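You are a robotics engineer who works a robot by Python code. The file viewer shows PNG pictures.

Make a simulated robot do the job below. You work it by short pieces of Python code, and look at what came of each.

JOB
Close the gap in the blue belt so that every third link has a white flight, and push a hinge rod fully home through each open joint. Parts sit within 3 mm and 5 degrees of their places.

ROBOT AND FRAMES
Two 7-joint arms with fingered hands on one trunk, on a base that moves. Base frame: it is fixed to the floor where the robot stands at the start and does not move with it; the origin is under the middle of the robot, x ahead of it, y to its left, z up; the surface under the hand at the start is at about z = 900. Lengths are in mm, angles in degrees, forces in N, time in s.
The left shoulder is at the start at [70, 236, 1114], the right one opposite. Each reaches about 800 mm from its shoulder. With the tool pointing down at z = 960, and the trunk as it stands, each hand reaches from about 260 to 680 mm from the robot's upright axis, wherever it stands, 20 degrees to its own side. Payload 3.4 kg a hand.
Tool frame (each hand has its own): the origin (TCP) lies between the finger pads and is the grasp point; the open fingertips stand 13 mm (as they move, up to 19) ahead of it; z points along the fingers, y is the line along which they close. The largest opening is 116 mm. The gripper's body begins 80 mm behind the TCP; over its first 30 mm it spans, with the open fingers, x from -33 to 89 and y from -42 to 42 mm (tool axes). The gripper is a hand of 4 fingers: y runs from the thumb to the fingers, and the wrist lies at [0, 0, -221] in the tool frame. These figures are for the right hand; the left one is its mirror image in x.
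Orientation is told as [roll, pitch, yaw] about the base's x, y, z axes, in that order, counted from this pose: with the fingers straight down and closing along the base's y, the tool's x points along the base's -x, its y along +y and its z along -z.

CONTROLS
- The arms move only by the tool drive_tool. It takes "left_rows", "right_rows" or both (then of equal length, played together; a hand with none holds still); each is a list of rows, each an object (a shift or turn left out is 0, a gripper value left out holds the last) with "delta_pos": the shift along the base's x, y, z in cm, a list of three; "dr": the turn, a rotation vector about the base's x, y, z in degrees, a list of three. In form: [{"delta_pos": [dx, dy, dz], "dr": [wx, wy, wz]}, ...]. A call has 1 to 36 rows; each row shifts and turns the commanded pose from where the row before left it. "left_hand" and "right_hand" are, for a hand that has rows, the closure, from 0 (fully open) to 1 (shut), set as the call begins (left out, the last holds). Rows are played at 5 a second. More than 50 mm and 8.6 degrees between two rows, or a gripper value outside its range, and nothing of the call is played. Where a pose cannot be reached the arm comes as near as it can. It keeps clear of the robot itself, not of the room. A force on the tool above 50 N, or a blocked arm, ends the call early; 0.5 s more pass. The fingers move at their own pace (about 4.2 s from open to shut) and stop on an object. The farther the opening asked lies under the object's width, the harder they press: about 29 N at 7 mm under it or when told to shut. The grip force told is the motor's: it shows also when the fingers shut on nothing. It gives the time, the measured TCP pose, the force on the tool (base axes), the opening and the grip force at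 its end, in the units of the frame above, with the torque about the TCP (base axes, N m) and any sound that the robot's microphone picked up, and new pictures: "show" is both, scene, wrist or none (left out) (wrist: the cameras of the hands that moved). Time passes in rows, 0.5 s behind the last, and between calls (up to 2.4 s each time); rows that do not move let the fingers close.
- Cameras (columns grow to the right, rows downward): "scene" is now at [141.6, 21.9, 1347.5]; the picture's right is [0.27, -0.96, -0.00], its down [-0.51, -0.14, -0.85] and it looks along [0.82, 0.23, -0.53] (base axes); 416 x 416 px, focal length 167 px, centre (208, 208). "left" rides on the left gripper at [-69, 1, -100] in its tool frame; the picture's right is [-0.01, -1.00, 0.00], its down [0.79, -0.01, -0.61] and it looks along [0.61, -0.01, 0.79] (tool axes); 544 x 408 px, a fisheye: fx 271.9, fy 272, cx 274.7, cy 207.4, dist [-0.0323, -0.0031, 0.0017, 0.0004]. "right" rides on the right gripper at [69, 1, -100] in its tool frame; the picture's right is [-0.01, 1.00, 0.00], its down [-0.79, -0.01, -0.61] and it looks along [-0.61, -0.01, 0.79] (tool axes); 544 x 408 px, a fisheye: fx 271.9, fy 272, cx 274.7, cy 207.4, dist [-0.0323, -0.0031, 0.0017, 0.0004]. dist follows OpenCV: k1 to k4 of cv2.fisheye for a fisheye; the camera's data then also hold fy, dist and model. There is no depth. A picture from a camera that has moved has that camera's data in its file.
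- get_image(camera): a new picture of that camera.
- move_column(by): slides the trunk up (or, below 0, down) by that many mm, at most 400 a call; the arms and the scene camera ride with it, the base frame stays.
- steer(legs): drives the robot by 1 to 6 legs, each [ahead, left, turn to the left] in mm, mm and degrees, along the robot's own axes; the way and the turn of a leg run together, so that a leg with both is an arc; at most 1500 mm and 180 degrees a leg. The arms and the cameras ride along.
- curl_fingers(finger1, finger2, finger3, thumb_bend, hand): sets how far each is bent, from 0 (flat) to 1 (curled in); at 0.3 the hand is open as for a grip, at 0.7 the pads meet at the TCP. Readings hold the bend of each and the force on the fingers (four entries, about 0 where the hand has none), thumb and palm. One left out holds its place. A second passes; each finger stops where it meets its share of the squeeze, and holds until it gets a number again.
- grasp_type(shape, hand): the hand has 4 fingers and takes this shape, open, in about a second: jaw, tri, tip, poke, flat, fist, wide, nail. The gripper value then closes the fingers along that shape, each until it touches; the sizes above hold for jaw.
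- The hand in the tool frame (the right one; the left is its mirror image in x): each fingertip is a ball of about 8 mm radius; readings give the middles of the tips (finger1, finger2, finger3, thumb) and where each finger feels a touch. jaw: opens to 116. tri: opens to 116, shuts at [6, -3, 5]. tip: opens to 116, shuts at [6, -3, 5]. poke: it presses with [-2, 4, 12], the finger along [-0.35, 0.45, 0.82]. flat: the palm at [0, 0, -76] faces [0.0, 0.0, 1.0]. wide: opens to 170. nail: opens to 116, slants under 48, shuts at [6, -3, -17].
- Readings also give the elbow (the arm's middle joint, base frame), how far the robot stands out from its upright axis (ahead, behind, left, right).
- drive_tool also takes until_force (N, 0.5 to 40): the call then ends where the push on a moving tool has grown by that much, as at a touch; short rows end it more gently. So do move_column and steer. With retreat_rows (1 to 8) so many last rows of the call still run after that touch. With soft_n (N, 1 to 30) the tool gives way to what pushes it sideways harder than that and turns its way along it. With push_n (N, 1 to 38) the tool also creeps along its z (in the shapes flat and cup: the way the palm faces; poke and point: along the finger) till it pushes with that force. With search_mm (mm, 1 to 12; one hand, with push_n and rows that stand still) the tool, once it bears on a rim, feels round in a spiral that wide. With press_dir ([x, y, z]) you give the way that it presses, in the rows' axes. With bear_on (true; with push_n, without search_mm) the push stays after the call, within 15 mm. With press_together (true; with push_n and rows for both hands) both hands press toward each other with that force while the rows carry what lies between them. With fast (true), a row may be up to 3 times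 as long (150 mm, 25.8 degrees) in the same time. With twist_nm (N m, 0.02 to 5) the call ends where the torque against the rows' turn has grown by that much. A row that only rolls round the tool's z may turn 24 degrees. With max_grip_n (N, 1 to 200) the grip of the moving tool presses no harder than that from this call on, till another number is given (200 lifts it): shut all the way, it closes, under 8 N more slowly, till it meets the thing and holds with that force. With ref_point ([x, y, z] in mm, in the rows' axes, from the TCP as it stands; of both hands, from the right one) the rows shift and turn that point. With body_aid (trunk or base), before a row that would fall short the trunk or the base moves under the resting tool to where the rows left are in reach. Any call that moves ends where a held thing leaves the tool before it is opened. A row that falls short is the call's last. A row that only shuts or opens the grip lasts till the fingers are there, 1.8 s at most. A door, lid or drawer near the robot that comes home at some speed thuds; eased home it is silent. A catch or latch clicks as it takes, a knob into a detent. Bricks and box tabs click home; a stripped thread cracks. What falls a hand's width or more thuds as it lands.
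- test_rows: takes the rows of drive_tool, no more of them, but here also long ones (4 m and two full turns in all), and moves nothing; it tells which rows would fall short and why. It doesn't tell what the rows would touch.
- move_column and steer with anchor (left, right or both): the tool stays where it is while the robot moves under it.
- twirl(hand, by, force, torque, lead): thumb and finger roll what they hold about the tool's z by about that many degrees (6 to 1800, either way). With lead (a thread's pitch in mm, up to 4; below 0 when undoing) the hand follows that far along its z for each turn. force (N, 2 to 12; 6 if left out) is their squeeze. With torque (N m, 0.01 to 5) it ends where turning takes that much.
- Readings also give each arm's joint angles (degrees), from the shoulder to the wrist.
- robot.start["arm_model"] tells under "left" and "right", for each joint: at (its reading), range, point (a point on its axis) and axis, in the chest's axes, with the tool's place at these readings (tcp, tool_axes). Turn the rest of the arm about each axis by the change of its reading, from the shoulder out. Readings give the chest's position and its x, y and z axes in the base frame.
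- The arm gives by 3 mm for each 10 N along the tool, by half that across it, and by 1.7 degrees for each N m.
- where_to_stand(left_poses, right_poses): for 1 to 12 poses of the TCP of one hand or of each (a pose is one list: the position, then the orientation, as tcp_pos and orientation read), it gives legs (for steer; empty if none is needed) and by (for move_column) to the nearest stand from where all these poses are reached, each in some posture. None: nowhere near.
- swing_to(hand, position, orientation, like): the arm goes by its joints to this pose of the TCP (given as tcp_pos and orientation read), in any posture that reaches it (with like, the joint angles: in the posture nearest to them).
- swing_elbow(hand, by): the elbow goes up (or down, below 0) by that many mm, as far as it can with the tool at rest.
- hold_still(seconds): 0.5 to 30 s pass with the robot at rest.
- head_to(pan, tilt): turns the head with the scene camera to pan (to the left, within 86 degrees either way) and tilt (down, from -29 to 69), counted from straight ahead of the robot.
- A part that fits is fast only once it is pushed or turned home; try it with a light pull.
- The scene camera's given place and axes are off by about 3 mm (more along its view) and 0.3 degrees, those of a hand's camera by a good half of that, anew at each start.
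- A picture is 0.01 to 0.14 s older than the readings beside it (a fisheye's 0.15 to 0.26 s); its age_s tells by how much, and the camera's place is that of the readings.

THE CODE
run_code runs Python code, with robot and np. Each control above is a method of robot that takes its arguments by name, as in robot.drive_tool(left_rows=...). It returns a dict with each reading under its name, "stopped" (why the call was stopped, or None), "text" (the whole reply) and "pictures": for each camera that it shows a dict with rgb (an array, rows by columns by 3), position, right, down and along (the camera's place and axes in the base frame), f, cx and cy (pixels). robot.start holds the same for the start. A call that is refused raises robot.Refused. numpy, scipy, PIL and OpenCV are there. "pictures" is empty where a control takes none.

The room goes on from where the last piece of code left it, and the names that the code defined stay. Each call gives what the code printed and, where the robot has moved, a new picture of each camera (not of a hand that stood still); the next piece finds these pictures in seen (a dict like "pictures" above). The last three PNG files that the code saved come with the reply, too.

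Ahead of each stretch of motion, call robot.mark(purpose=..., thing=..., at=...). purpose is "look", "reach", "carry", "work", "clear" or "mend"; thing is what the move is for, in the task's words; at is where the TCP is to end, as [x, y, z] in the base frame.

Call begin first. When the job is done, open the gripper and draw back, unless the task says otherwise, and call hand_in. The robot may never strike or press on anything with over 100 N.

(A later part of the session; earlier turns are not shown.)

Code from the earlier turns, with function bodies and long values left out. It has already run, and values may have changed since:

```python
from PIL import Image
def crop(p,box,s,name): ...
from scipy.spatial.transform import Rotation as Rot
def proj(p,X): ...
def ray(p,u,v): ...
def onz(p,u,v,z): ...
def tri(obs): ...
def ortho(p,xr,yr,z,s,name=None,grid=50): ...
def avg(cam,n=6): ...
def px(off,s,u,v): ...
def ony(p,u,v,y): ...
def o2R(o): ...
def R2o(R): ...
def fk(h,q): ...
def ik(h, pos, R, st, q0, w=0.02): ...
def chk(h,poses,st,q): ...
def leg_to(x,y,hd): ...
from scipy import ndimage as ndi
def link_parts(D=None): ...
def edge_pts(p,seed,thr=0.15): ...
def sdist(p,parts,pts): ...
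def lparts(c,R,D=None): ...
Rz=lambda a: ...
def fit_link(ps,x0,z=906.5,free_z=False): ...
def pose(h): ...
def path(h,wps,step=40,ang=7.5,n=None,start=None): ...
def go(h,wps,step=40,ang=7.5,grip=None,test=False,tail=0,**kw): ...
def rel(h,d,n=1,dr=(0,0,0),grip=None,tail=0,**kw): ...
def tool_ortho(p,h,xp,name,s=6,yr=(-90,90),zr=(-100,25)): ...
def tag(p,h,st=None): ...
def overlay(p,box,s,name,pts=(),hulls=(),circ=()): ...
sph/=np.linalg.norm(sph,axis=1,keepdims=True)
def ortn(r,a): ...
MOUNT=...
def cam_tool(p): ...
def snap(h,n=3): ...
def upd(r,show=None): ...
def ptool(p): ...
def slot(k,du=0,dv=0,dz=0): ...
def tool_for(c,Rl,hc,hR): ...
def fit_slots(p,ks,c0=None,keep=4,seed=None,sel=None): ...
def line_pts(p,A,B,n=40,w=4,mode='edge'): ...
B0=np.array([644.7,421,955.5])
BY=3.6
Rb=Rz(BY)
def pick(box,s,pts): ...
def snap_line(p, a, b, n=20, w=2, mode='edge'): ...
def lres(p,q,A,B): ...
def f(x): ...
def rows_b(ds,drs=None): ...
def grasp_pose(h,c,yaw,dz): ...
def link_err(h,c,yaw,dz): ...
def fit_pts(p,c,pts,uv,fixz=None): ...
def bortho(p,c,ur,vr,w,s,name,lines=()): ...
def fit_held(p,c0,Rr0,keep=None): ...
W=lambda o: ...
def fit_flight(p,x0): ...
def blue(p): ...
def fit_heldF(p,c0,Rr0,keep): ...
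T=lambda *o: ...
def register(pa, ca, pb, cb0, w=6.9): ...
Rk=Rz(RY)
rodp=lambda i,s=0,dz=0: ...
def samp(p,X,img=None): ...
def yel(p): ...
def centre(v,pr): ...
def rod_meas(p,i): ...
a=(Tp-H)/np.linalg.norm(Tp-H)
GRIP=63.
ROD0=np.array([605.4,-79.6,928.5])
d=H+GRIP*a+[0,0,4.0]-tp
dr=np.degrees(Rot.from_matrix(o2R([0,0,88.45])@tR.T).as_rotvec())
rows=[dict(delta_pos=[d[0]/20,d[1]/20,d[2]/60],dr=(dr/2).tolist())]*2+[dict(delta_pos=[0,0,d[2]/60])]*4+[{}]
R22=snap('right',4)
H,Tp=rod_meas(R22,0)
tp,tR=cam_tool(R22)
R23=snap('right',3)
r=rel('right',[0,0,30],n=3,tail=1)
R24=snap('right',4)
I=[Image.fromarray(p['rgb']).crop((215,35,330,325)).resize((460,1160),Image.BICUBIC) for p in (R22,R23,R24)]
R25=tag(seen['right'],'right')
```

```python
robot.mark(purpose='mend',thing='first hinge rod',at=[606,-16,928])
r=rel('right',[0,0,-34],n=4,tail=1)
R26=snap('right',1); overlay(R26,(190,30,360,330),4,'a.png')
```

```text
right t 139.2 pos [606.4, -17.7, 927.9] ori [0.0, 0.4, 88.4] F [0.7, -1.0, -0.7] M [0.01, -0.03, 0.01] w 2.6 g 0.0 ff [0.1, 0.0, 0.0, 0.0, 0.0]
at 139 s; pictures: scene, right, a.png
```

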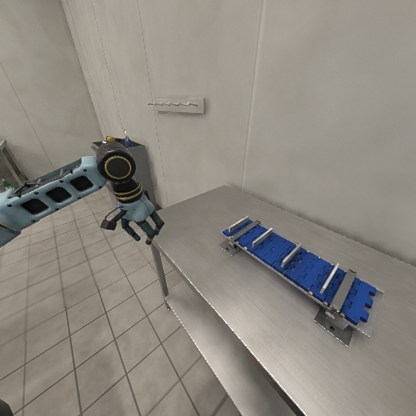

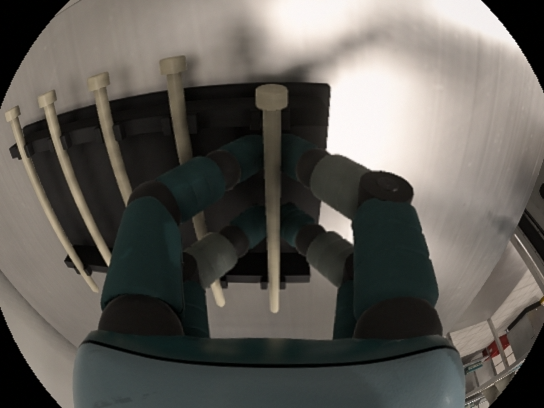

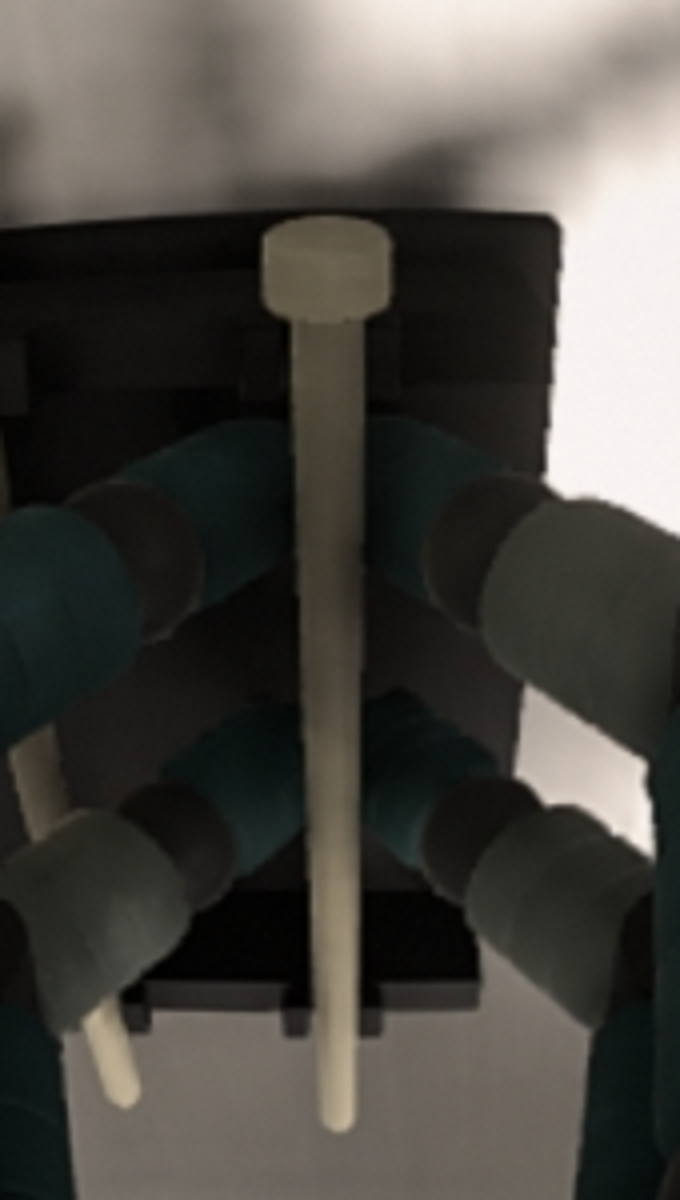

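```python
r=rel('right',[0,0,-1.5],n=2,grip=0.86,tail=5); print(r['right_fingertips'])
R27=snap('right',3); overlay(R27,(190,30,360,335),4,'a.png')
```

```text
right t 141.1 pos [605.4, -16.8, 926.1] ori [0.0, 0.4, 88.4] F [-0.5, 0.0, 0.4] M [0.0, 0.02, -0.03] w 16.8 g 0.1 ff [0.0, 0.0, 0.0, 0.1, 0.0]
   left_mean force : [0.05, -0.18, 0.33]
   right_mean force : [0.02, -0.1, 0.12]
[[19.4, 16.1, 5.8], [-19.7, 15.9, 5.0], [-18.2, -16.0, 3.8], [19.3, -16.4, 4.9]]
at 141 s; pictures: scene, right, a.png
```

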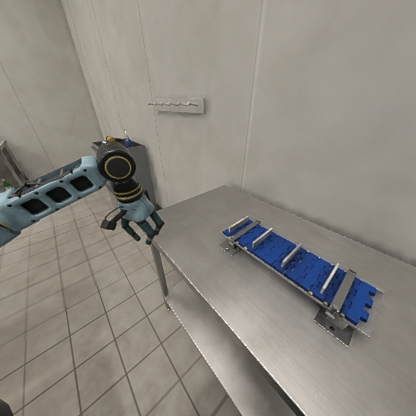

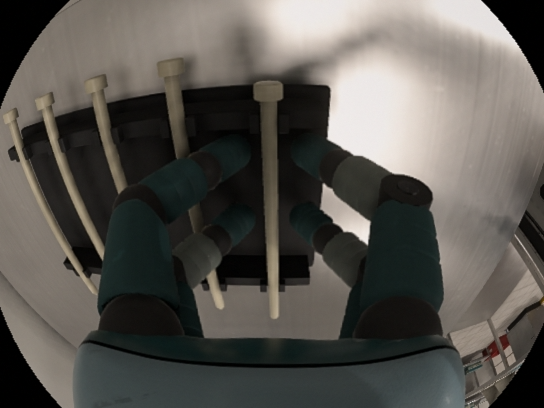

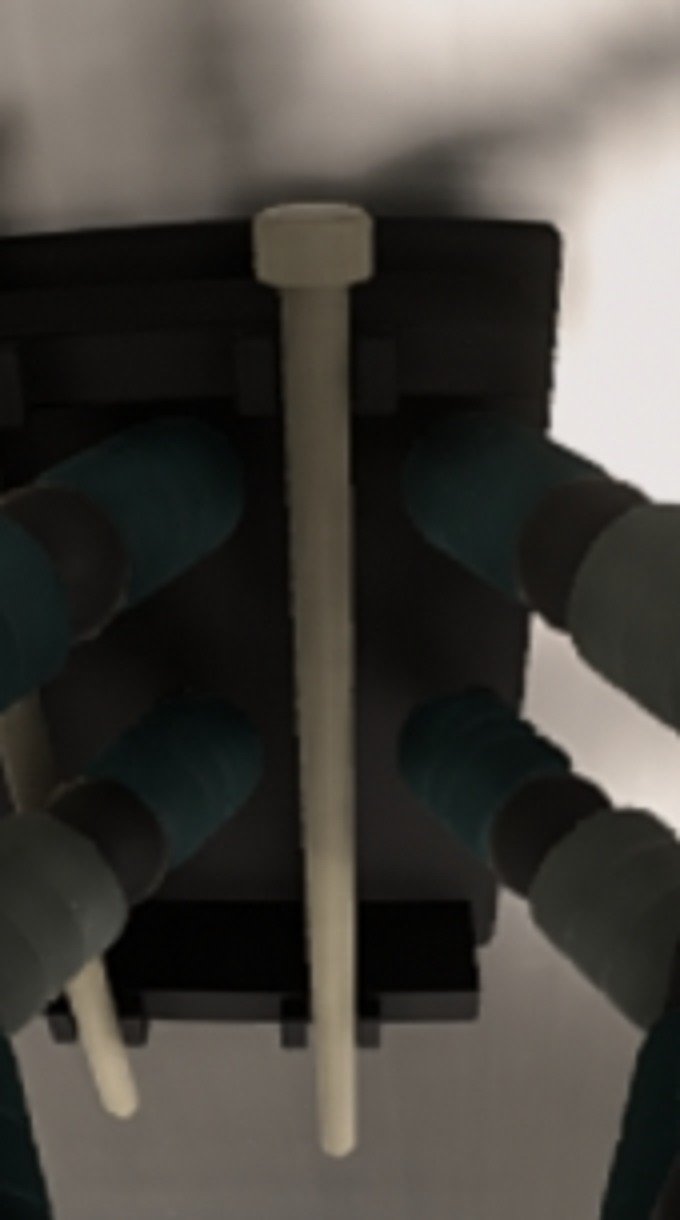

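```python
MOUNT['right']=(np.array([69.9,2,-102.]),)+MOUNT['right'][1:]
ROD0_=ROD0.copy(); ROD0=ROD0_+Rk@[11,0,0]
H,Tp=rod_meas(R27,0); tp,tR=cam_tool(R27); print(tR.T@(H-tp),tR.T@(Tp-tp),R2o(tR))
a=(Tp-H)/np.linalg.norm(Tp-H); d=H+GRIP*a+[0,0,4.1]-tp; yw=np.degrees(np.arctan2(a[1],a[0]))-R2o(tR)[2]; print(d,yw)
r=rel('right',d,n=2,dr=Rk@[0,-0.2,yw],tail=1)
R28=snap('right',3); H,Tp=rod_meas(R28,0); tp,tR=cam_tool(R28); print(tR.T@(H-tp),tR.T@(Tp-tp),R2o(tR))
overlay(R28,(190,30,360,335),4,'a.png',pts=proj(R28,[H,Tp]),hulls=[(t+8*sph)@tR.T+tp for t in R28['tips']])
```

```text
rod s0,s1 0.3 158.0 156.5 scale 0.9955 by spacing 0.994 yaw 88.63
[51.62808643 -0.40347262 -4.33618991] [-103.86867931    0.24934094   -5.172866  ] [-1.80804578e-02  3.08210531e-01  8.83871899e+01]
[ 0.45818541 11.38704643  8.71397531] 0.2406341112848196
right t 141.9 pos [605.5, -3.5, 934.8] ori [0.0, 0.4, 88.4] F [-0.2, -0.2, 0.4] M [0.0, 0.01, -0.01] w 16.8 g 0.1 ff [0.1, 0.1, 0.1, 0.0, 0.0]
rod s0,s1 2.1 158.8 158.9 scale 0.9917 by spacing 0.9884 yaw 88.72
[62.57273267 -0.09019922  3.96352645] [-92.9206424    0.87062418   2.74111003] [-0.10648412  0.4497647  88.36534332]
at 142 s; pictures: scene, right, a.png
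```

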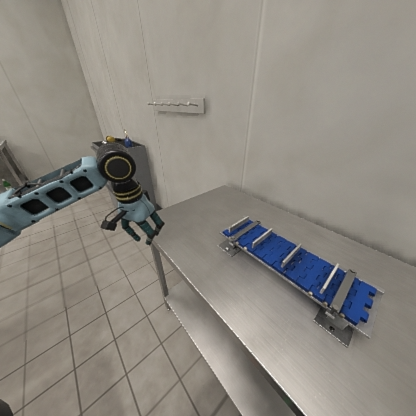

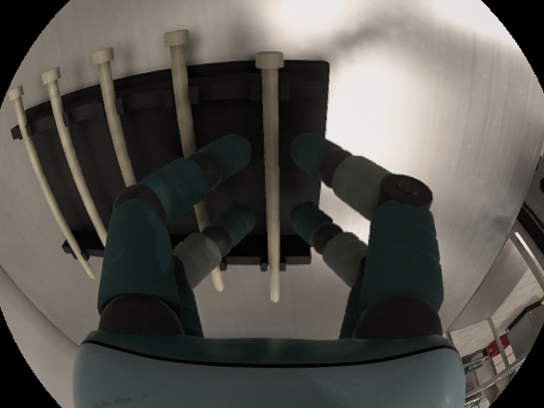

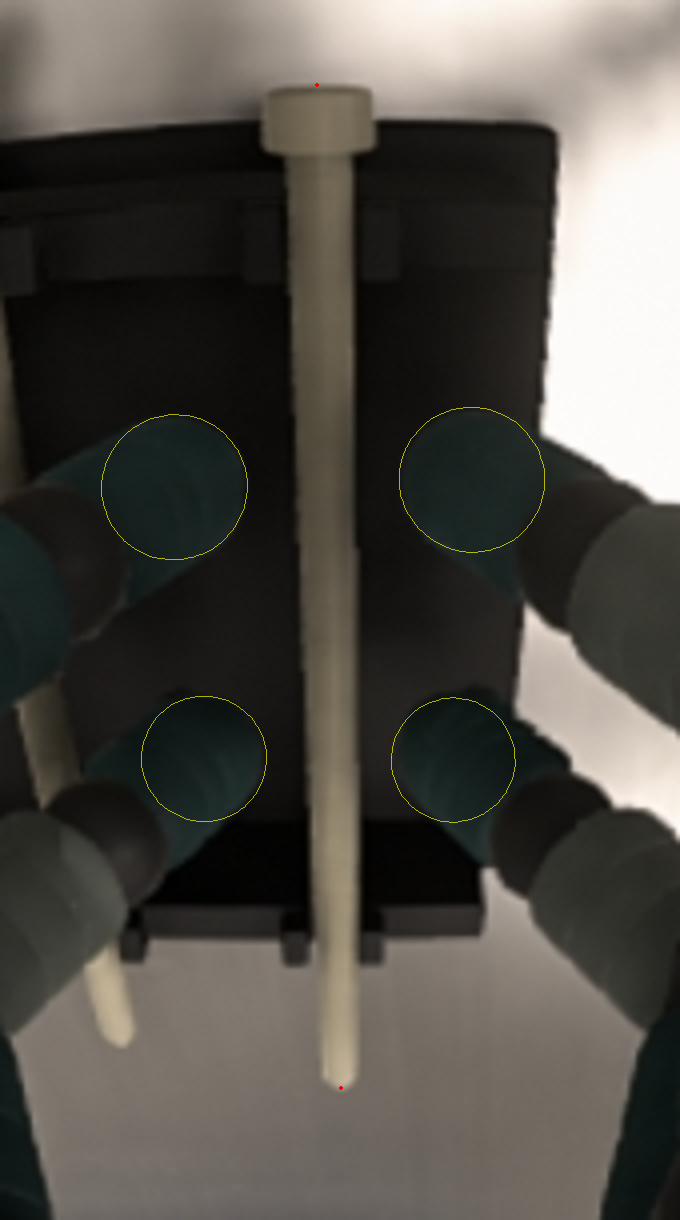

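```python
robot.mark(purpose='reach',thing='first hinge rod',at=[606,-4,936])
r=rel('right',[0,0,0.9],n=1,grip=1.0,max_grip_n=6,tail=8); print(r['right_fingertips'])
R29=snap('right',1); H,Tp=rod_meas(R29,0); tp,tR=cam_tool(R29); print(tR.T@(H-tp),tR.T@(Tp-tp),R2o(tR))
def strip(ps,name='a.png'):
    Image.fromarray(np.hstack([np.array(Image.fromarray(p['rgb']).crop((215,35,330,335)).resize((460,1200),Image.BICUBIC)) for p in ps])).save(name)
strip([R28,R29])
```

```text
right t 144.6 pos [605.4, -4.9, 935.7] ori [0.0, 0.4, 88.4] F [-1.1, 0.4, 0.2] M [-0.03, 0.01, 0.03] w 1.1 g 6.3 ff [6.7, 5.0, 4.5, 0.1, 7.0]
   left_mean force : [-0.15, -0.03, 0.26]
   right_mean force : [-0.19, 0.01, 0.68]
   right_touch : [[18.9, 2.8, 5.6], [-18.6, 2.4, 6.1], [-19.2, -3.2, 4.8], [18.8, -3.2, 5.7]]
[[19.3, 8.2, 5.2], [-19.6, 8.0, 4.9], [-18.7, -9.2, 3.8], [19.1, -9.6, 4.9]]
rod s0,s1 1.2 159.5 158.2 scale 0.9904 by spacing 0.9961 yaw 88.24
[62.70178805 -0.21329357  5.61128844] [-92.79453588  -0.71856803   4.44053417] [-2.50360524e-02  4.31461350e-01  8.84299845e+01]
at 145 s; pictures: scene, right, a.png
```

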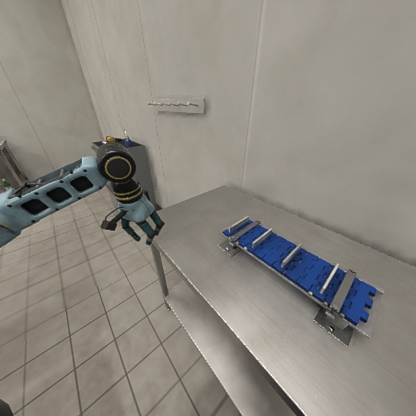

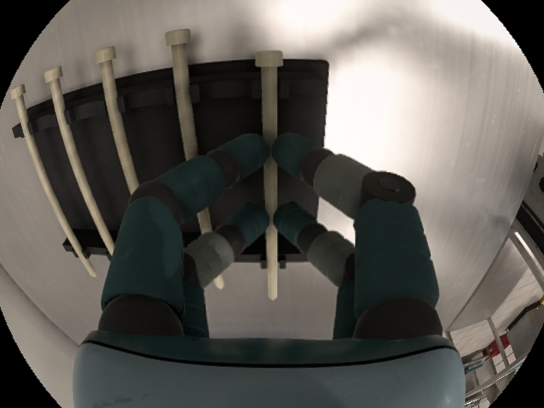

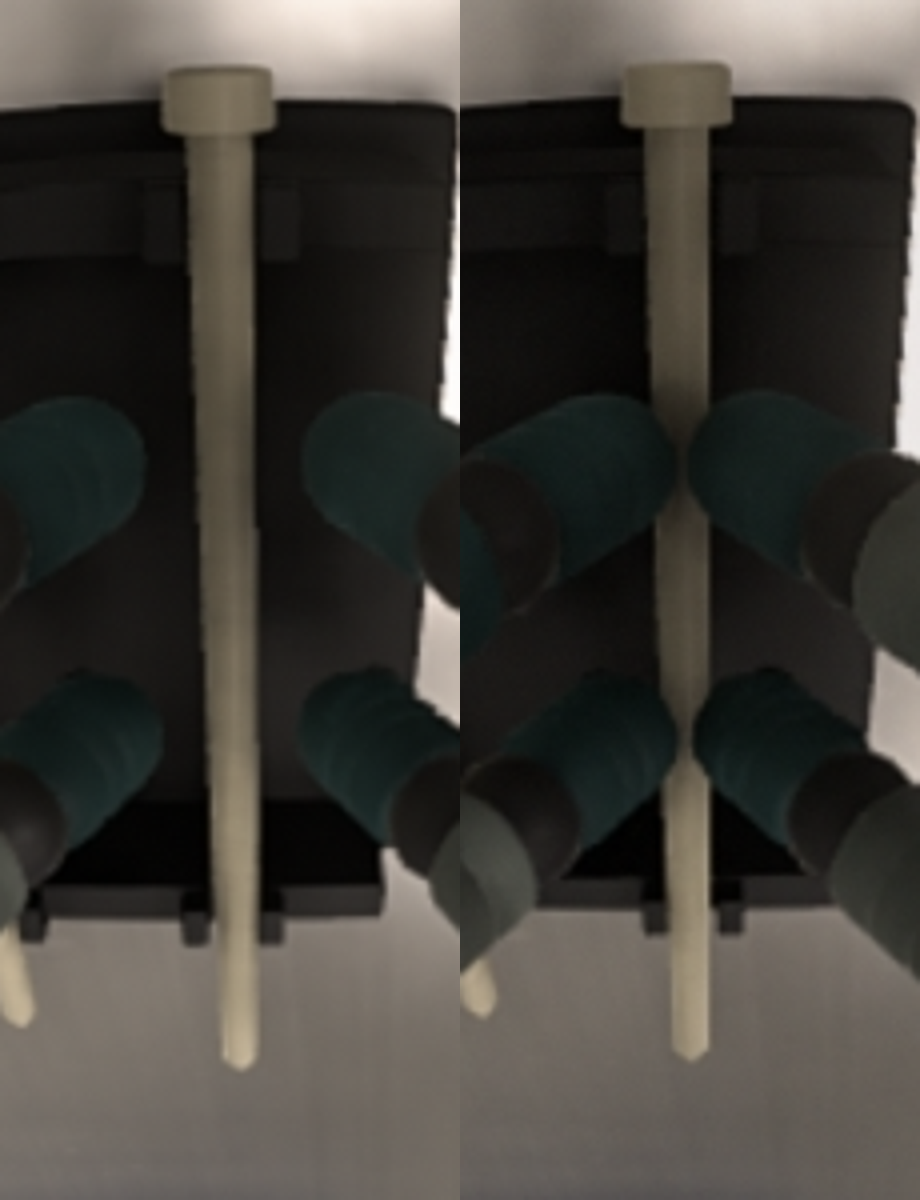

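```python
robot.mark(purpose='carry',thing='first hinge rod',at=[470,429,960])
r=rel('right',[0,0,4],n=2,tail=6); print(r['right_fingertips'])
R30=snap('right',1)
def rod_tool(p,x0=63.):
    # held rod in the tool frame: image rays of head end and tip, and widths
    q=ptool(p); v=np.arange(-8,8.01,0.05); Y=yel(p); out={}
    def edges(xs,z=5.):
        pr=np.mean([samp(q,np.stack([v*0+x,v,v*0+z],1),Y) for x in xs],0); pr=ndi.gaussian_filter1d(pr,4); g=np.gradient(pr)
        a,b=v[np.argmax(g)],v[np.argmin(g)]; return (a+b)/2,b-a
    yh,wh=edges(np.linspace(x0-4.5,x0-2,6)); yt,wt=edges(np.linspace(x0-147,x0-137,12))
    s=np.arange(x0+8,x0-168,-0.1); X=np.stack([s,yh+(yt-yh)*(x0-3-s)/139,s*0+5],1); dy=np.gradient(ndi.gaussian_filter1d(samp(q,X,Y),4))
    sh=s[np.argmax(np.where(s>x0-6,dy,-9))]; st=s[np.argmin(np.where(s<x0-145,dy,9))]
    print('head x %.1f y %.2f w %.2f | tip x %.1f y %.2f w %.2f'%(sh,yh,wh,st,yt,wt)); return sh,yh,wh,st,yt
rod_tool(R29);rod_tool(R30)
strip([R29,R30])
```

```text
right t 146.3 pos [607.6, -6.6, 941.4] ori [0.0, 0.4, 88.4] F [-0.5, 0.1, 4.0] M [0.02, 0.02, 0.0] w 0.0 g 4.7 ff [0.1, 0.0, 0.0, 0.1, 0.1]
   left_mean force : [-0.26, -0.08, -0.1]
   right_mean force : [-0.35, 0.1, 3.18]
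[[18.4, 5.1, 2.6], [-18.8, 5.8, 3.5], [-18.5, -7.2, 2.9], [18.6, -6.8, 4.3]]
head x 62.7 y -0.83 w 10.85 | tip x -95.0 y -0.88 w 4.55
head x 63.0 y -0.65 w 10.50 | tip x -87.2 y 0.40 w 6.20
at 146 s; pictures: scene, right, a.png
```

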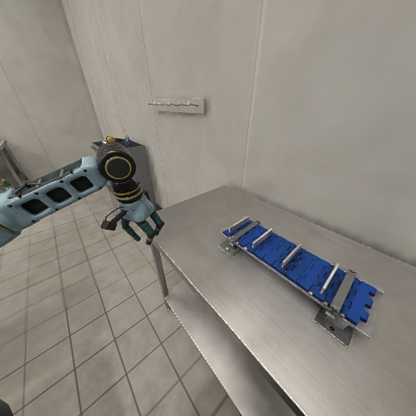

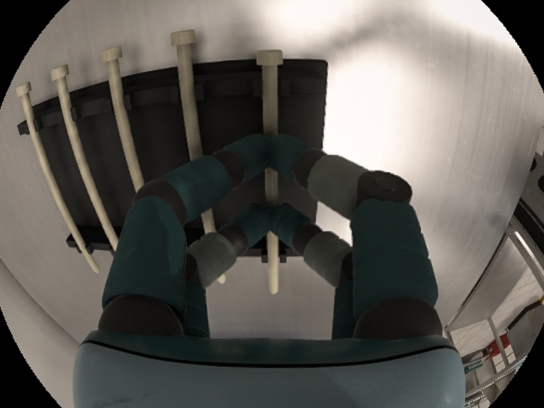

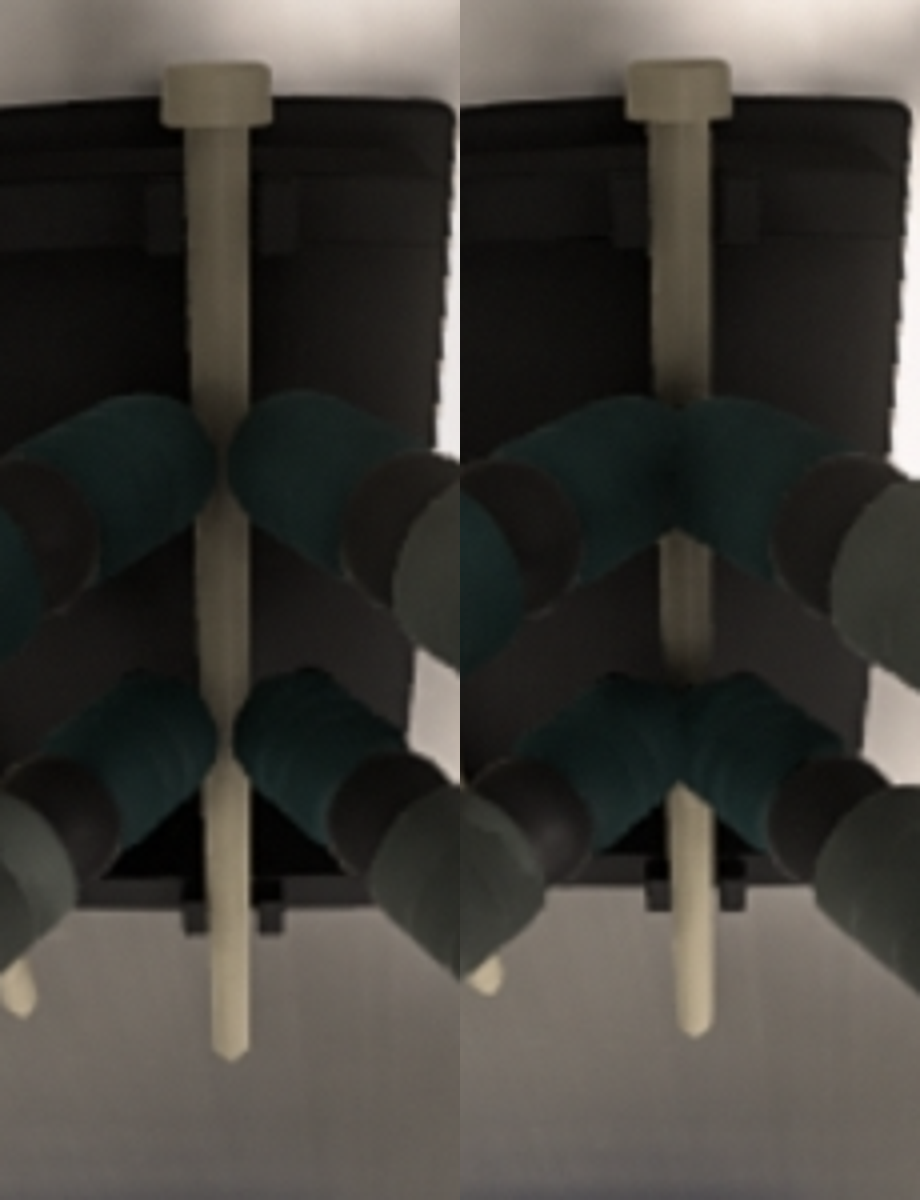

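```python
robot.mark(purpose='mend',thing='first hinge rod',at=[606,-5,965])
r=rel('right',[0,0,24],n=3,grip=0.8)
upd(robot.grasp_type(shape='nail',hand='right'))
r=rel('right',[0,0,0],n=18,grip=0.87); print(r['right_fingertips'],r['right_bend'])
R31=snap('right',4)
tool_ortho(R31,'right',19,'a.png')
overlay(dict(R31,rgb=(255*(R31['rgb']/255.)**0.55).astype(np.uint8)),(70,100,470,345),3.8,'b.png')
```

```text
right t 147.4 pos [606.1, -5.2, 963.1] ori [0.0, 0.4, 88.4] F [0.4, 0.5, 0.6] M [-0.03, -0.03, -0.06] w 23.2 g 0.1 ff [0.1, 0.1, 0.0, 0.0, 0.1]
right t 153.6 pos [606.1, -5.4, 963.1] ori [0.0, 0.4, 88.4] F [-0.2, 0.4, -0.2] M [-0.01, 0.06, -0.05] w 15.5 g 0.0 ff [0.0, 0.0, 0.0, 0.0, 0.0]
   left_mean force : [0.13, 0.15, -0.07]
   right_mean force : [-0.03, -0.11, 0.06]
[[19.4, 16.3, -17.4], [-18.9, 14.8, -18.3], [-19.1, -15.7, -17.6], [19.7, -16.8, -17.2]] [0.7, 0.71, 0.71, 0.48]
at 154 s; pictures: scene, right, a.png, b.png
```

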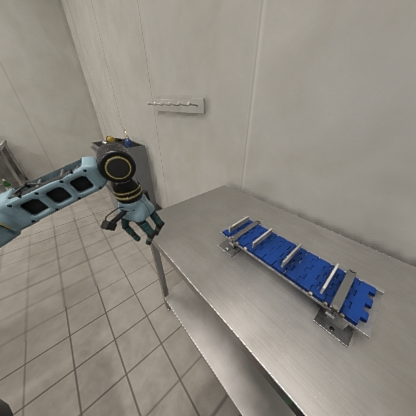

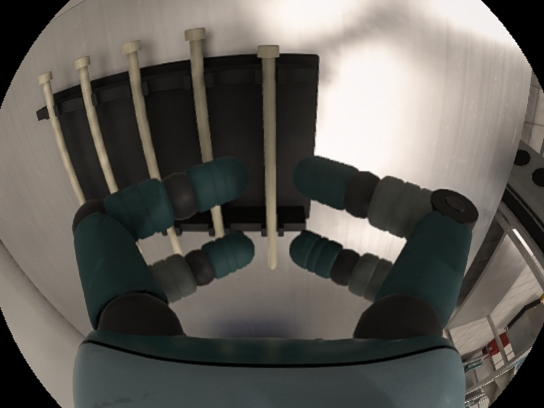

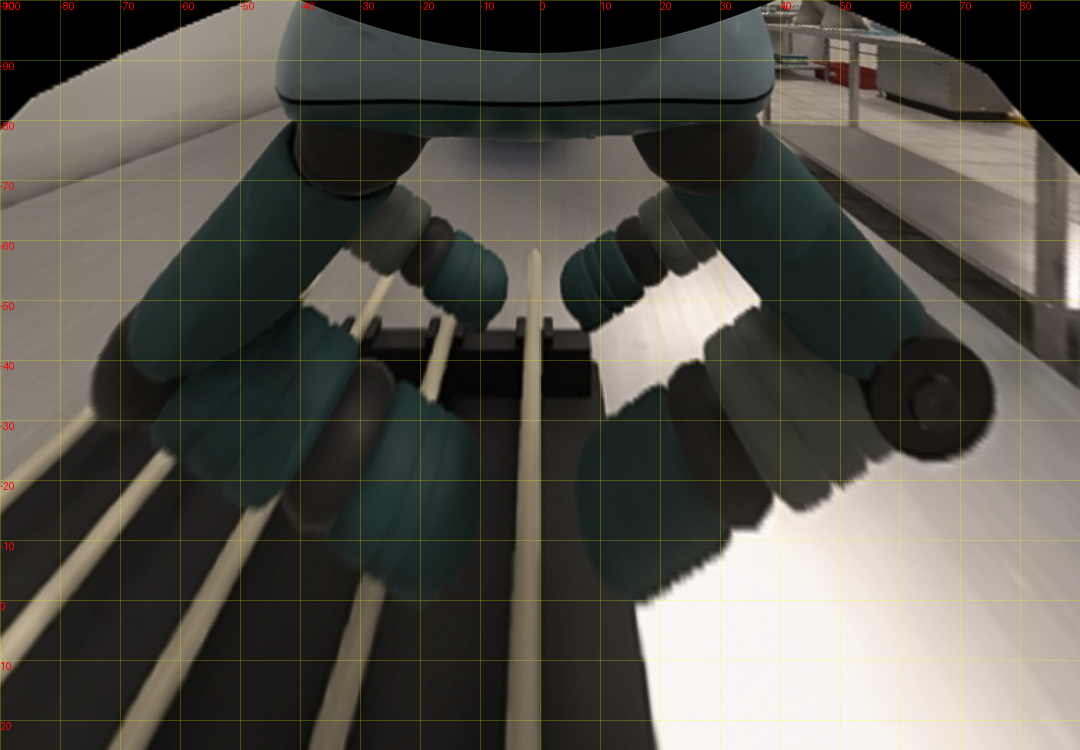

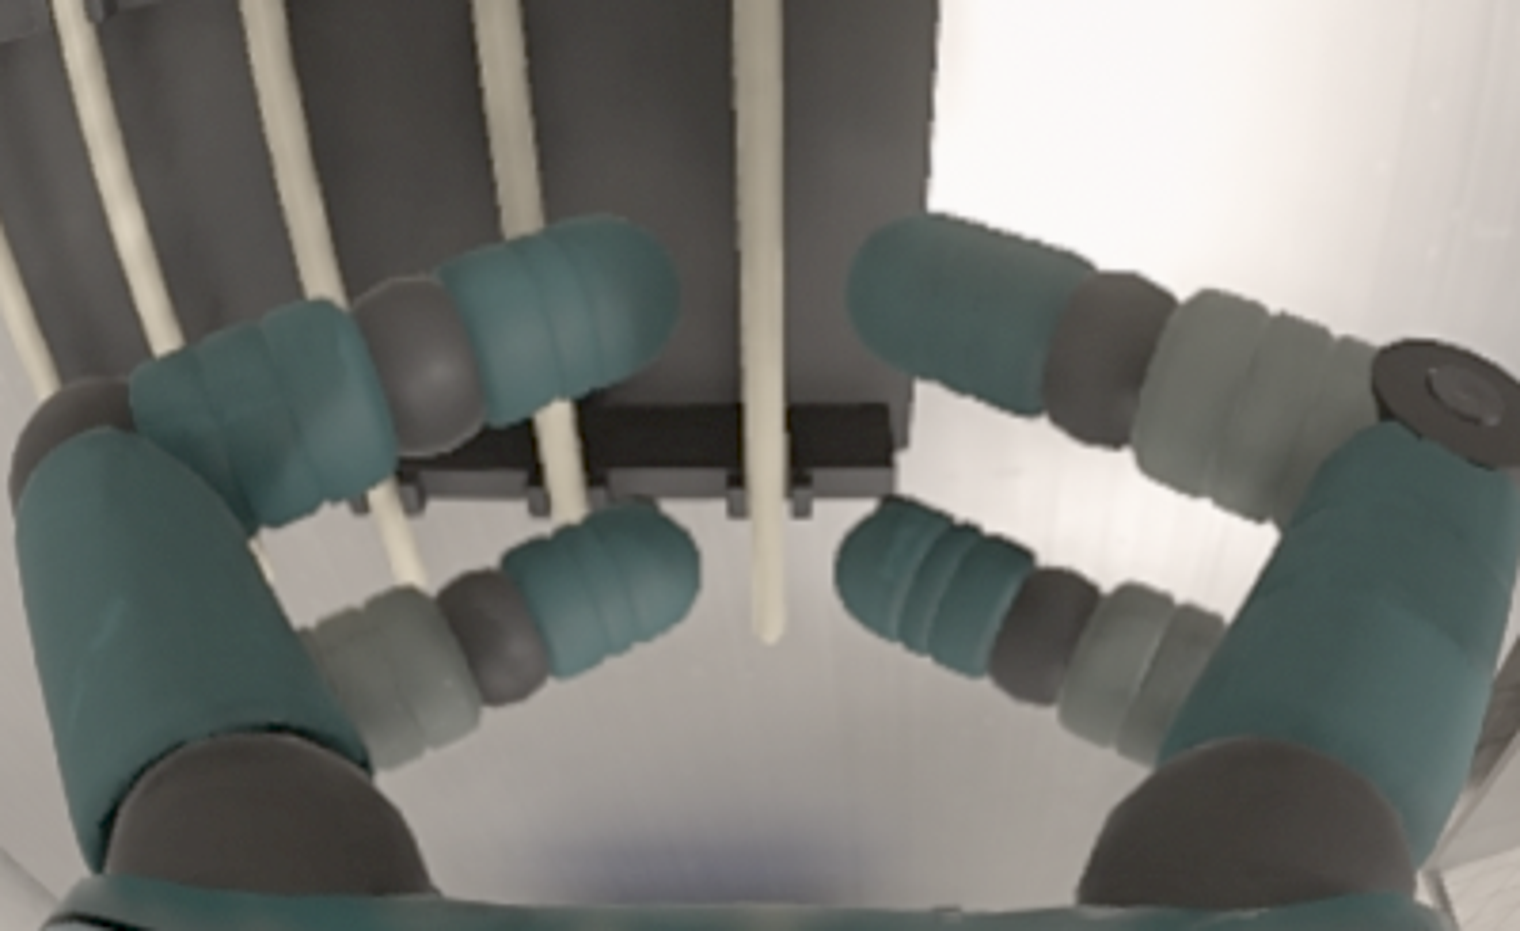

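```python
H,Tp=rod_meas(R31,0); tp,tR=cam_tool(R31); a=(Tp-H)/np.linalg.norm(Tp-H)
Rn=Rot.from_rotvec(Rk[:,0]*-6,degrees=True).as_matrix()@o2R([0,0,88.5]); PN=np.array([0,0,-13.2])
g=H+GRIP*a-Rn@PN; d=g-tp; dr=Rk@[-6,-0.2,0.1]; print(d)
rows=[dict(delta_pos=[d[0]/30,d[1]/30,-0.8],dr=(dr/3).tolist())]*3
upd(robot.drive_tool(right_rows=rows))
r=rel('right',[0,0,d[2]+24],n=5,tail=1,until_force=5)
R32=snap('right',3); H,Tp=rod_meas(R32,0); tp,tR=cam_tool(R32); print(tR.T@(H-tp),tR.T@(Tp-tp),R2o(tR))
overlay(R32,(120,30,420,345),4,'a.png',pts=proj(R32,[H,Tp]))
```

```text
rod s0,s1 0.3 154.1 156.0 scale 0.9987 by spacing 1.0077 yaw 88.35
[  2.47809814  -1.17996769 -45.31820092]
right t 156.1 pos [608.9, -5.5, 917.5] ori [-6.1, 0.0, 88.7] F [-0.3, 0.1, -0.2] M [0.0, -0.03, -0.01] w 15.5 g 0.1 ff [0.0, 0.0, 0.0, 0.0, 0.0]
rod s0,s1 0.3 156.7 155.2 scale 1.0039 by spacing 1.0132 yaw 88.37
[ 63.4823197    1.77758742 -12.80761239] [-92.01641512   1.11062846 -12.52089731] [-6.17532006e+00 -7.85956090e-02  8.86210248e+01]
at 156 s; pictures: scene, right, a.png
```

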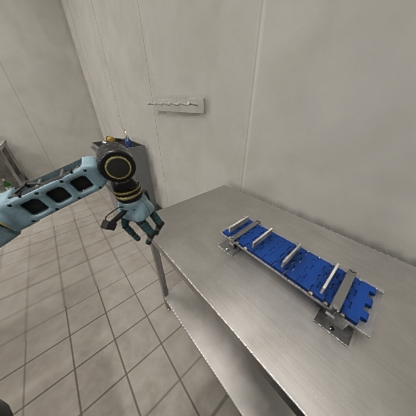

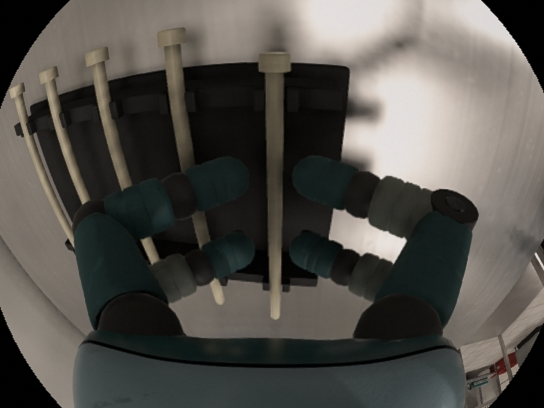

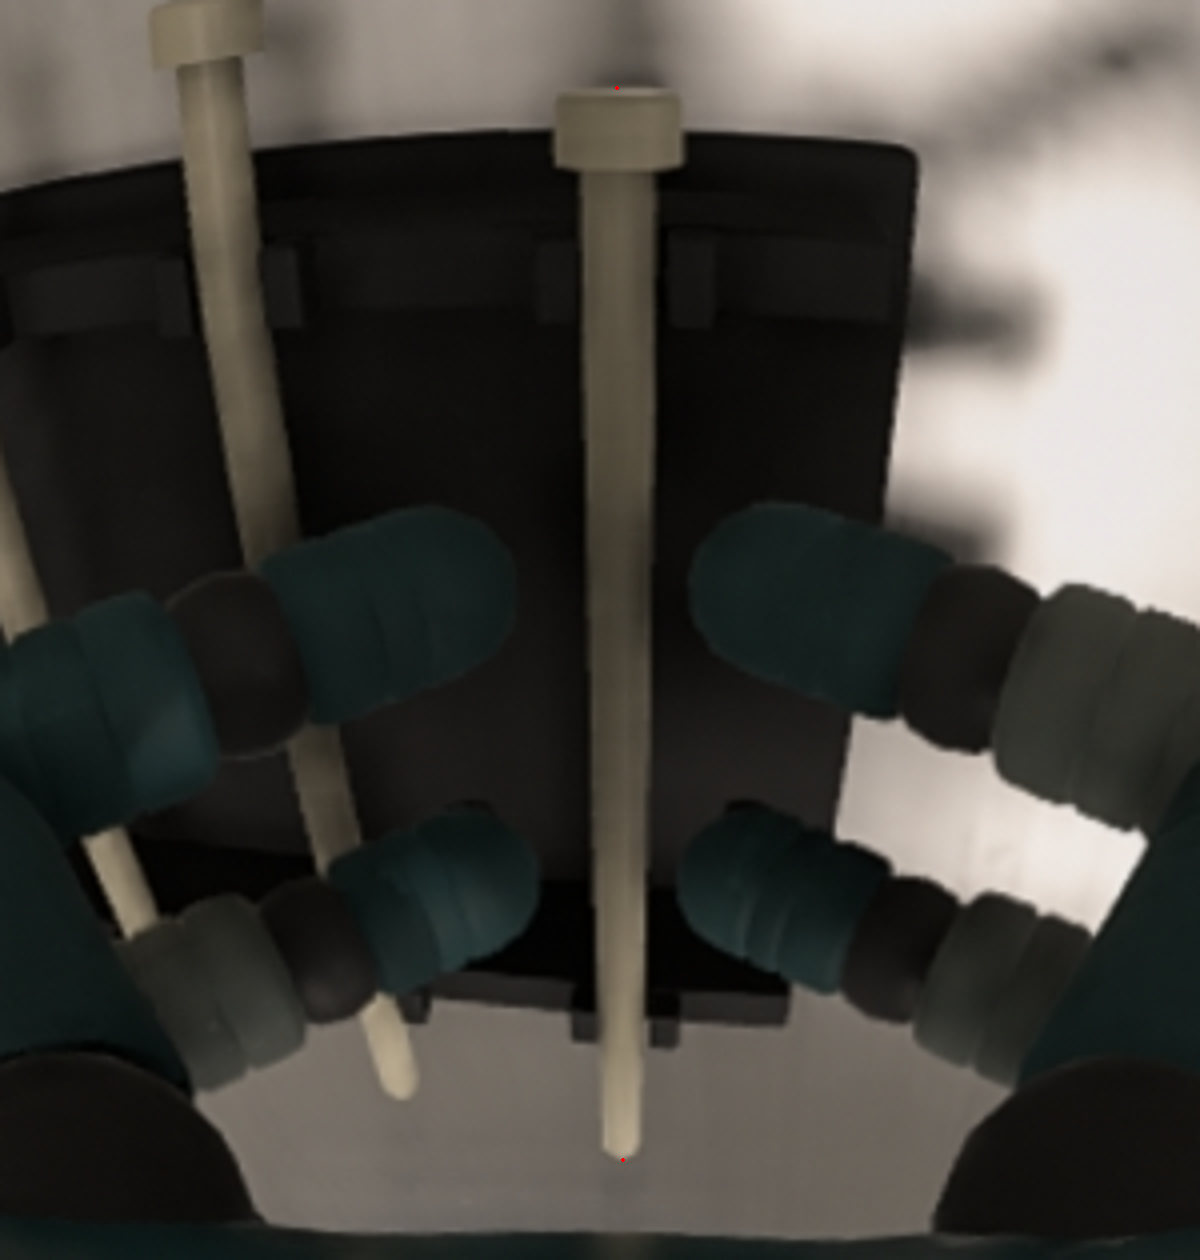

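```python
r=rel('right',[-1.4,0,-0.7],n=1,grip=1.0,max_grip_n=5,tail=8); print(r['right_fingertips'])
R33=snap('right',1); H,Tp=rod_meas(R33,0); tp,tR=cam_tool(R33); print(tR.T@(H-tp),tR.T@(Tp-tp),R2o(tR))
strip([R32,R33])
```

```text
right t 158.0 pos [608.7, -6.9, 917.6] ori [-6.2, 0.1, 88.7] F [-0.3, -0.5, 3.2] M [-0.05, 0.02, -0.01] w 0.0 g 4.8 ff [2.8, 2.2, 2.3, 0.0, 4.0]
   left_mean force : [0.01, 0.07, -0.27]
   right_mean force : [0.04, -0.19, 2.37]
   right_touch : [[20.5, 2.0, -11.6], [-17.0, 2.5, -12.4], [-20.3, -1.3, -12.4], [18.0, -1.6, -11.9]]
[[19.3, 6.8, -19.5], [-18.3, 7.0, -19.5], [-19.1, -7.7, -18.5], [18.8, -5.9, -18.2]]
rod s0,s1 0.4 154.8 156.3 scale 0.9974 by spacing 0.9942 yaw 88.15
[ 63.16789376   1.00472025 -12.67771649] [-92.32678784  -0.58040385 -12.44097574] [-6.29506568e+00 -2.26635548e-02  8.87377138e+01]
at 158 s; pictures: scene, right, a.png
```

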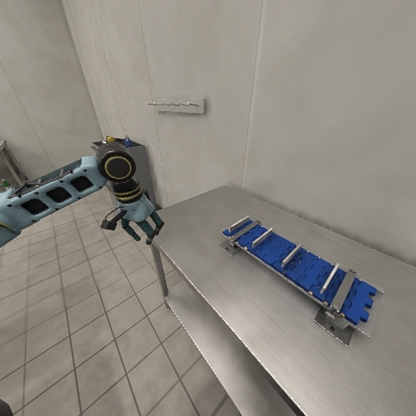

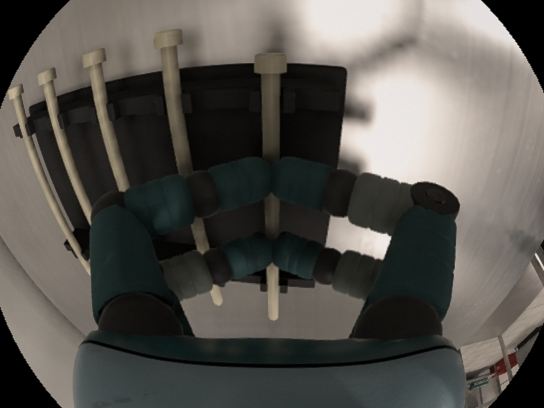

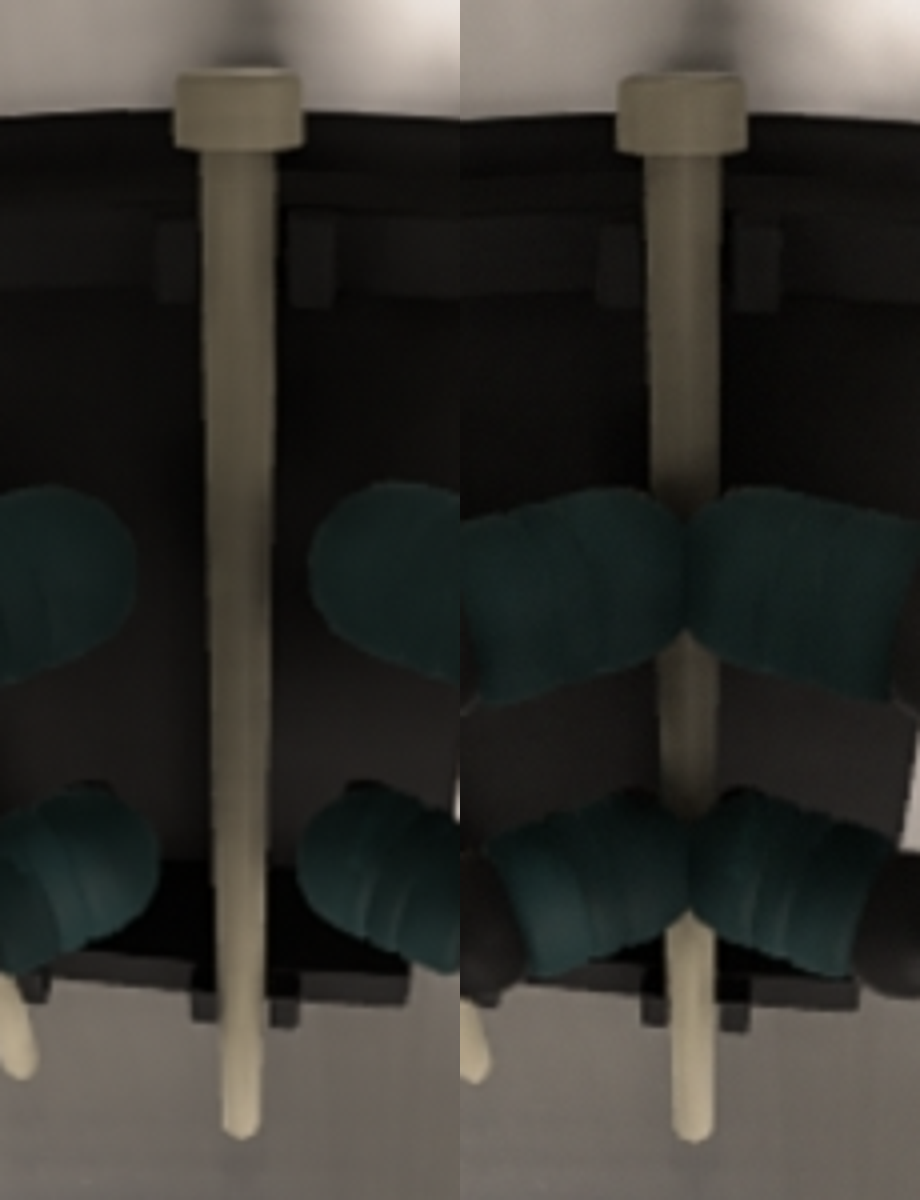

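```python
r=rel('right',[0,0,5],n=2,tail=5); print(r['right_fingertips'])
R34=snap('right',1); H,Tp=rod_meas(R34,0); tp,tR=cam_tool(R34); print(tR.T@(H-tp),tR.T@(Tp-tp),R2o(tR))
strip([R33,R34])
```

```text
right t 159.7 pos [606.7, -6.7, 923.2] ori [-6.1, 0.0, 88.7] F [0.6, 0.3, 0.2] M [-0.01, 0.02, 0.02] w 0.0 g 5.1 ff [2.1, 2.5, 2.0, 0.0, 2.2]
   left_mean force : [-0.02, -0.18, 0.07]
   right_mean force : [0.0, -0.23, 0.3]
   right_touch : [[18.8, 2.9, -11.7], [-18.2, 2.7, -11.2], [-18.7, -1.9, -12.4], [17.6, -2.7, -11.2]]
[[18.8, 7.1, -17.9], [-18.3, 7.0, -19.5], [-18.4, -6.1, -19.1], [18.8, -5.9, -18.2]]
rod s0,s1 0.1 165.3 166.8 scale 0.9328 by spacing 0.994 yaw 88.39
[ 63.50255907   0.70248127 -13.55269632] [-9.19956442e+01 -6.52623771e-02 -1.33215574e+01] [-6.23181082e+00 -5.39557480e-02  8.86836147e+01]
at 160 s; pictures: scene, right, a.png
```

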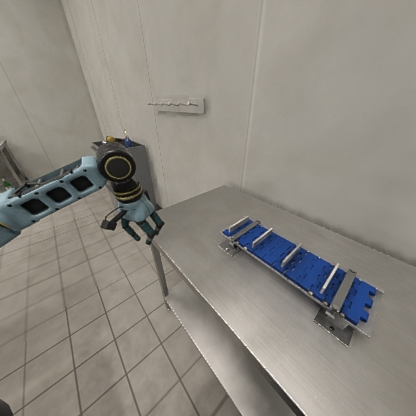

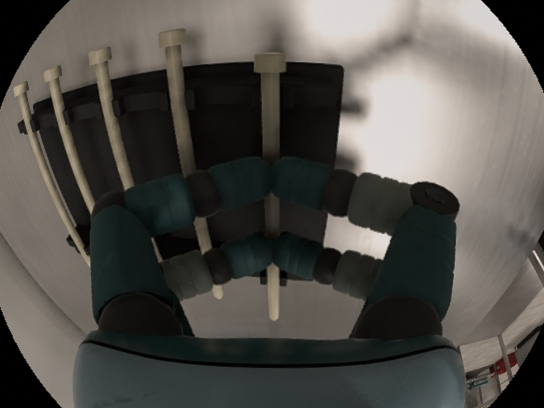

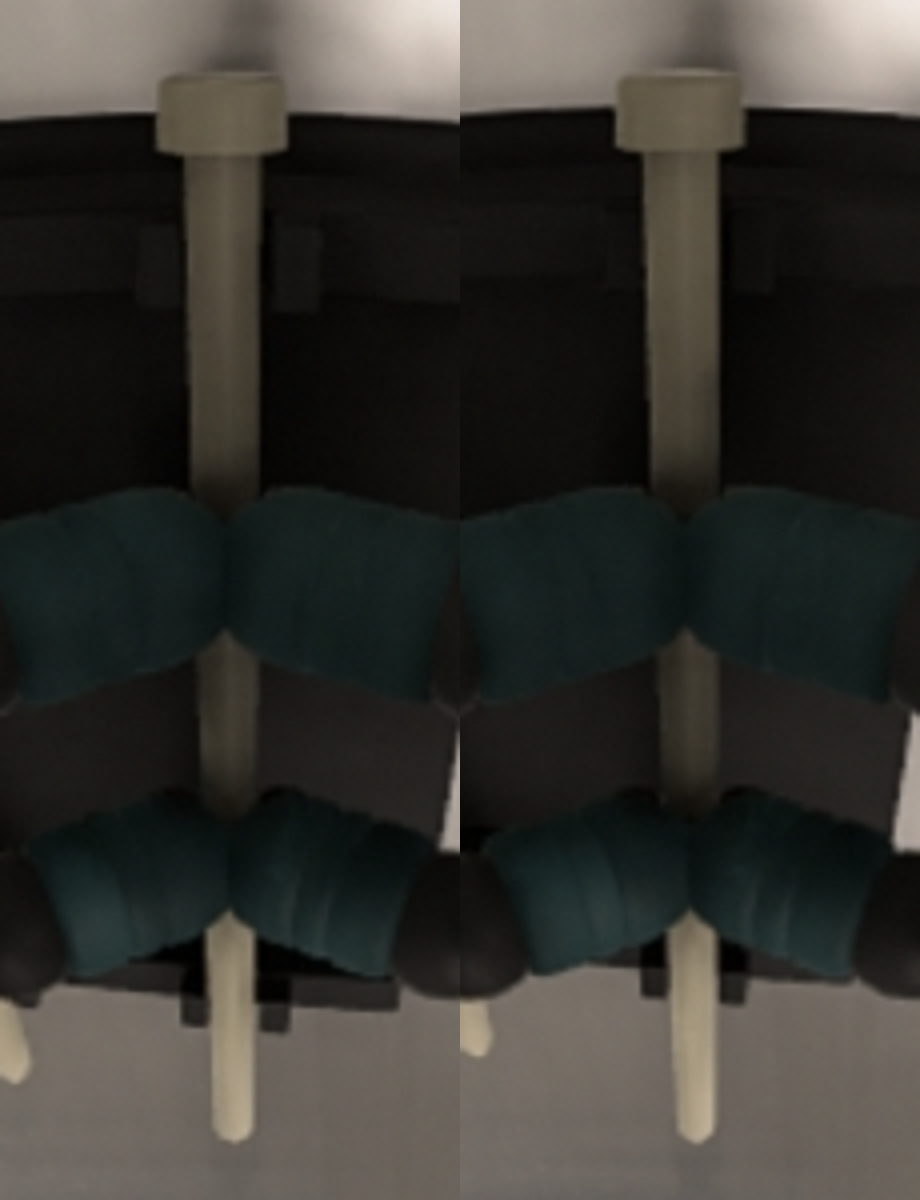

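```python
r=upd(robot.hold_still(seconds=2),['right'])
R35=snap('right',1); H,Tp=rod_meas(R35,0); tp,tR=cam_tool(R35); print(tR.T@(H-tp),tR.T@(Tp-tp))
VO={0:0,1:-0.5,2:1.0,3:1.9,4:0.7}
hole=lambda k:slot(k,-75,19.05+VO[k]+1.0)
Rins=o2R([0,0,BY]); TIP=np.array([-92,0,-13.])
def ins_pose(k,du,dz=0): return hole(k)+Rb@[du,0,dz]-Rins@TIP,Rins
def carry_wps(k):
    p0,Rr=pose('right'); e=ins_pose(k,-12,3)
    return [(p0+[0,0,22],Rr),(p0+[-18,15,55],Rz(-5)@Rr),([495,160,985],o2R([-3,0,52])),([e[0][0]-12,e[0][1]-95,962],o2R([0,0,17])),e]
def clear_check(wps):
    p,Rr=pose('right'); out=[]
    for row in path('right',wps,35,7):
        p=p+10*np.array(row['delta_pos']); Rr=Rot.from_rotvec(row['dr'],degrees=True).as_matrix()@Rr; out.append((Rb.T@(p+Rr@TIP-B0)).round())
    return np.array(out)
print(clear_check(carry_wps(0)).T)
go('right',carry_wps(0)+[ins_pose(0,55),ins_pose(0,-35)],test=True)
go('right',carry_wps(4)+[ins_pose(4,60),ins_pose(4,-35)],test=True)
```

```text
right t 161.7 pos [606.7, -6.7, 923.2] ori [-6.1, 0.0, 88.7] F [0.7, 0.2, -0.2] M [0.02, -0.01, 0.0] w 0.0 g 5.1 ff [2.0, 2.4, 2.0, 0.0, 2.1]
   left_mean force : [0.03, -0.06, 0.16]
   right_mean force : [-0.07, 0.02, 0.1]
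   right_touch : [[19.9, 3.1, -11.6], [-17.9, 3.3, -12.4], [-18.9, -1.5, -12.2], [17.9, -2.0, -10.2]]
rod s0,s1 0.1 168.4 166.8 scale 0.9328 by spacing 0.9925 yaw 88.41
[ 63.50244281   0.73854476 -13.55663422] [-9.19959162e+01  1.91170062e-02 -1.33307710e+01]
[[ -58.  -65.  -71.  -80.  -90.  -99. -105. -107. -110. -111. -110. -106.
  -101.  -94.  -87.]
 [-332. -322. -306. -283. -253. -218. -184. -153. -122.  -93.  -67.  -43.
   -20.    1.   20.]
 [   7.   33.   38.   40.   42.   42.   43.   41.   36.   29.   23.   18.
    13.    8.    3.]]
20 right hand would fall short: row 7, 8 (row 7: joint 4 at its end (1 is at the shoulder); short by 23.0 mm and 3.0 degrees; another posture of the arm reaches the last pose; with body_aid the robot looks for a place from which the rows are in reach)
right fingertips at the last pose, as now bent (base frame): [[423.0, 434.0, 960.0], [461.0, 436.0, 961.0], [462.0, 423.0, 961.0], [424.0, 421.0, 960.0]]
23 right hand would fall short: row 7 (row 7: joint 4 at its end (1 is at the shoulder); short by 33.0 mm and 5.0 degrees; another posture of the arm reaches the last pose; with body_aid the robot looks for a place from which the rows are in reach)
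right fingertips at the last pose, as now bent (base frame): [[414.0, 587.0, 960.0], [452.0, 589.0, 961.0], [453.0, 576.0, 961.0], [415.0, 574.0, 960.0]]
at 162 s; pictures: scene
```

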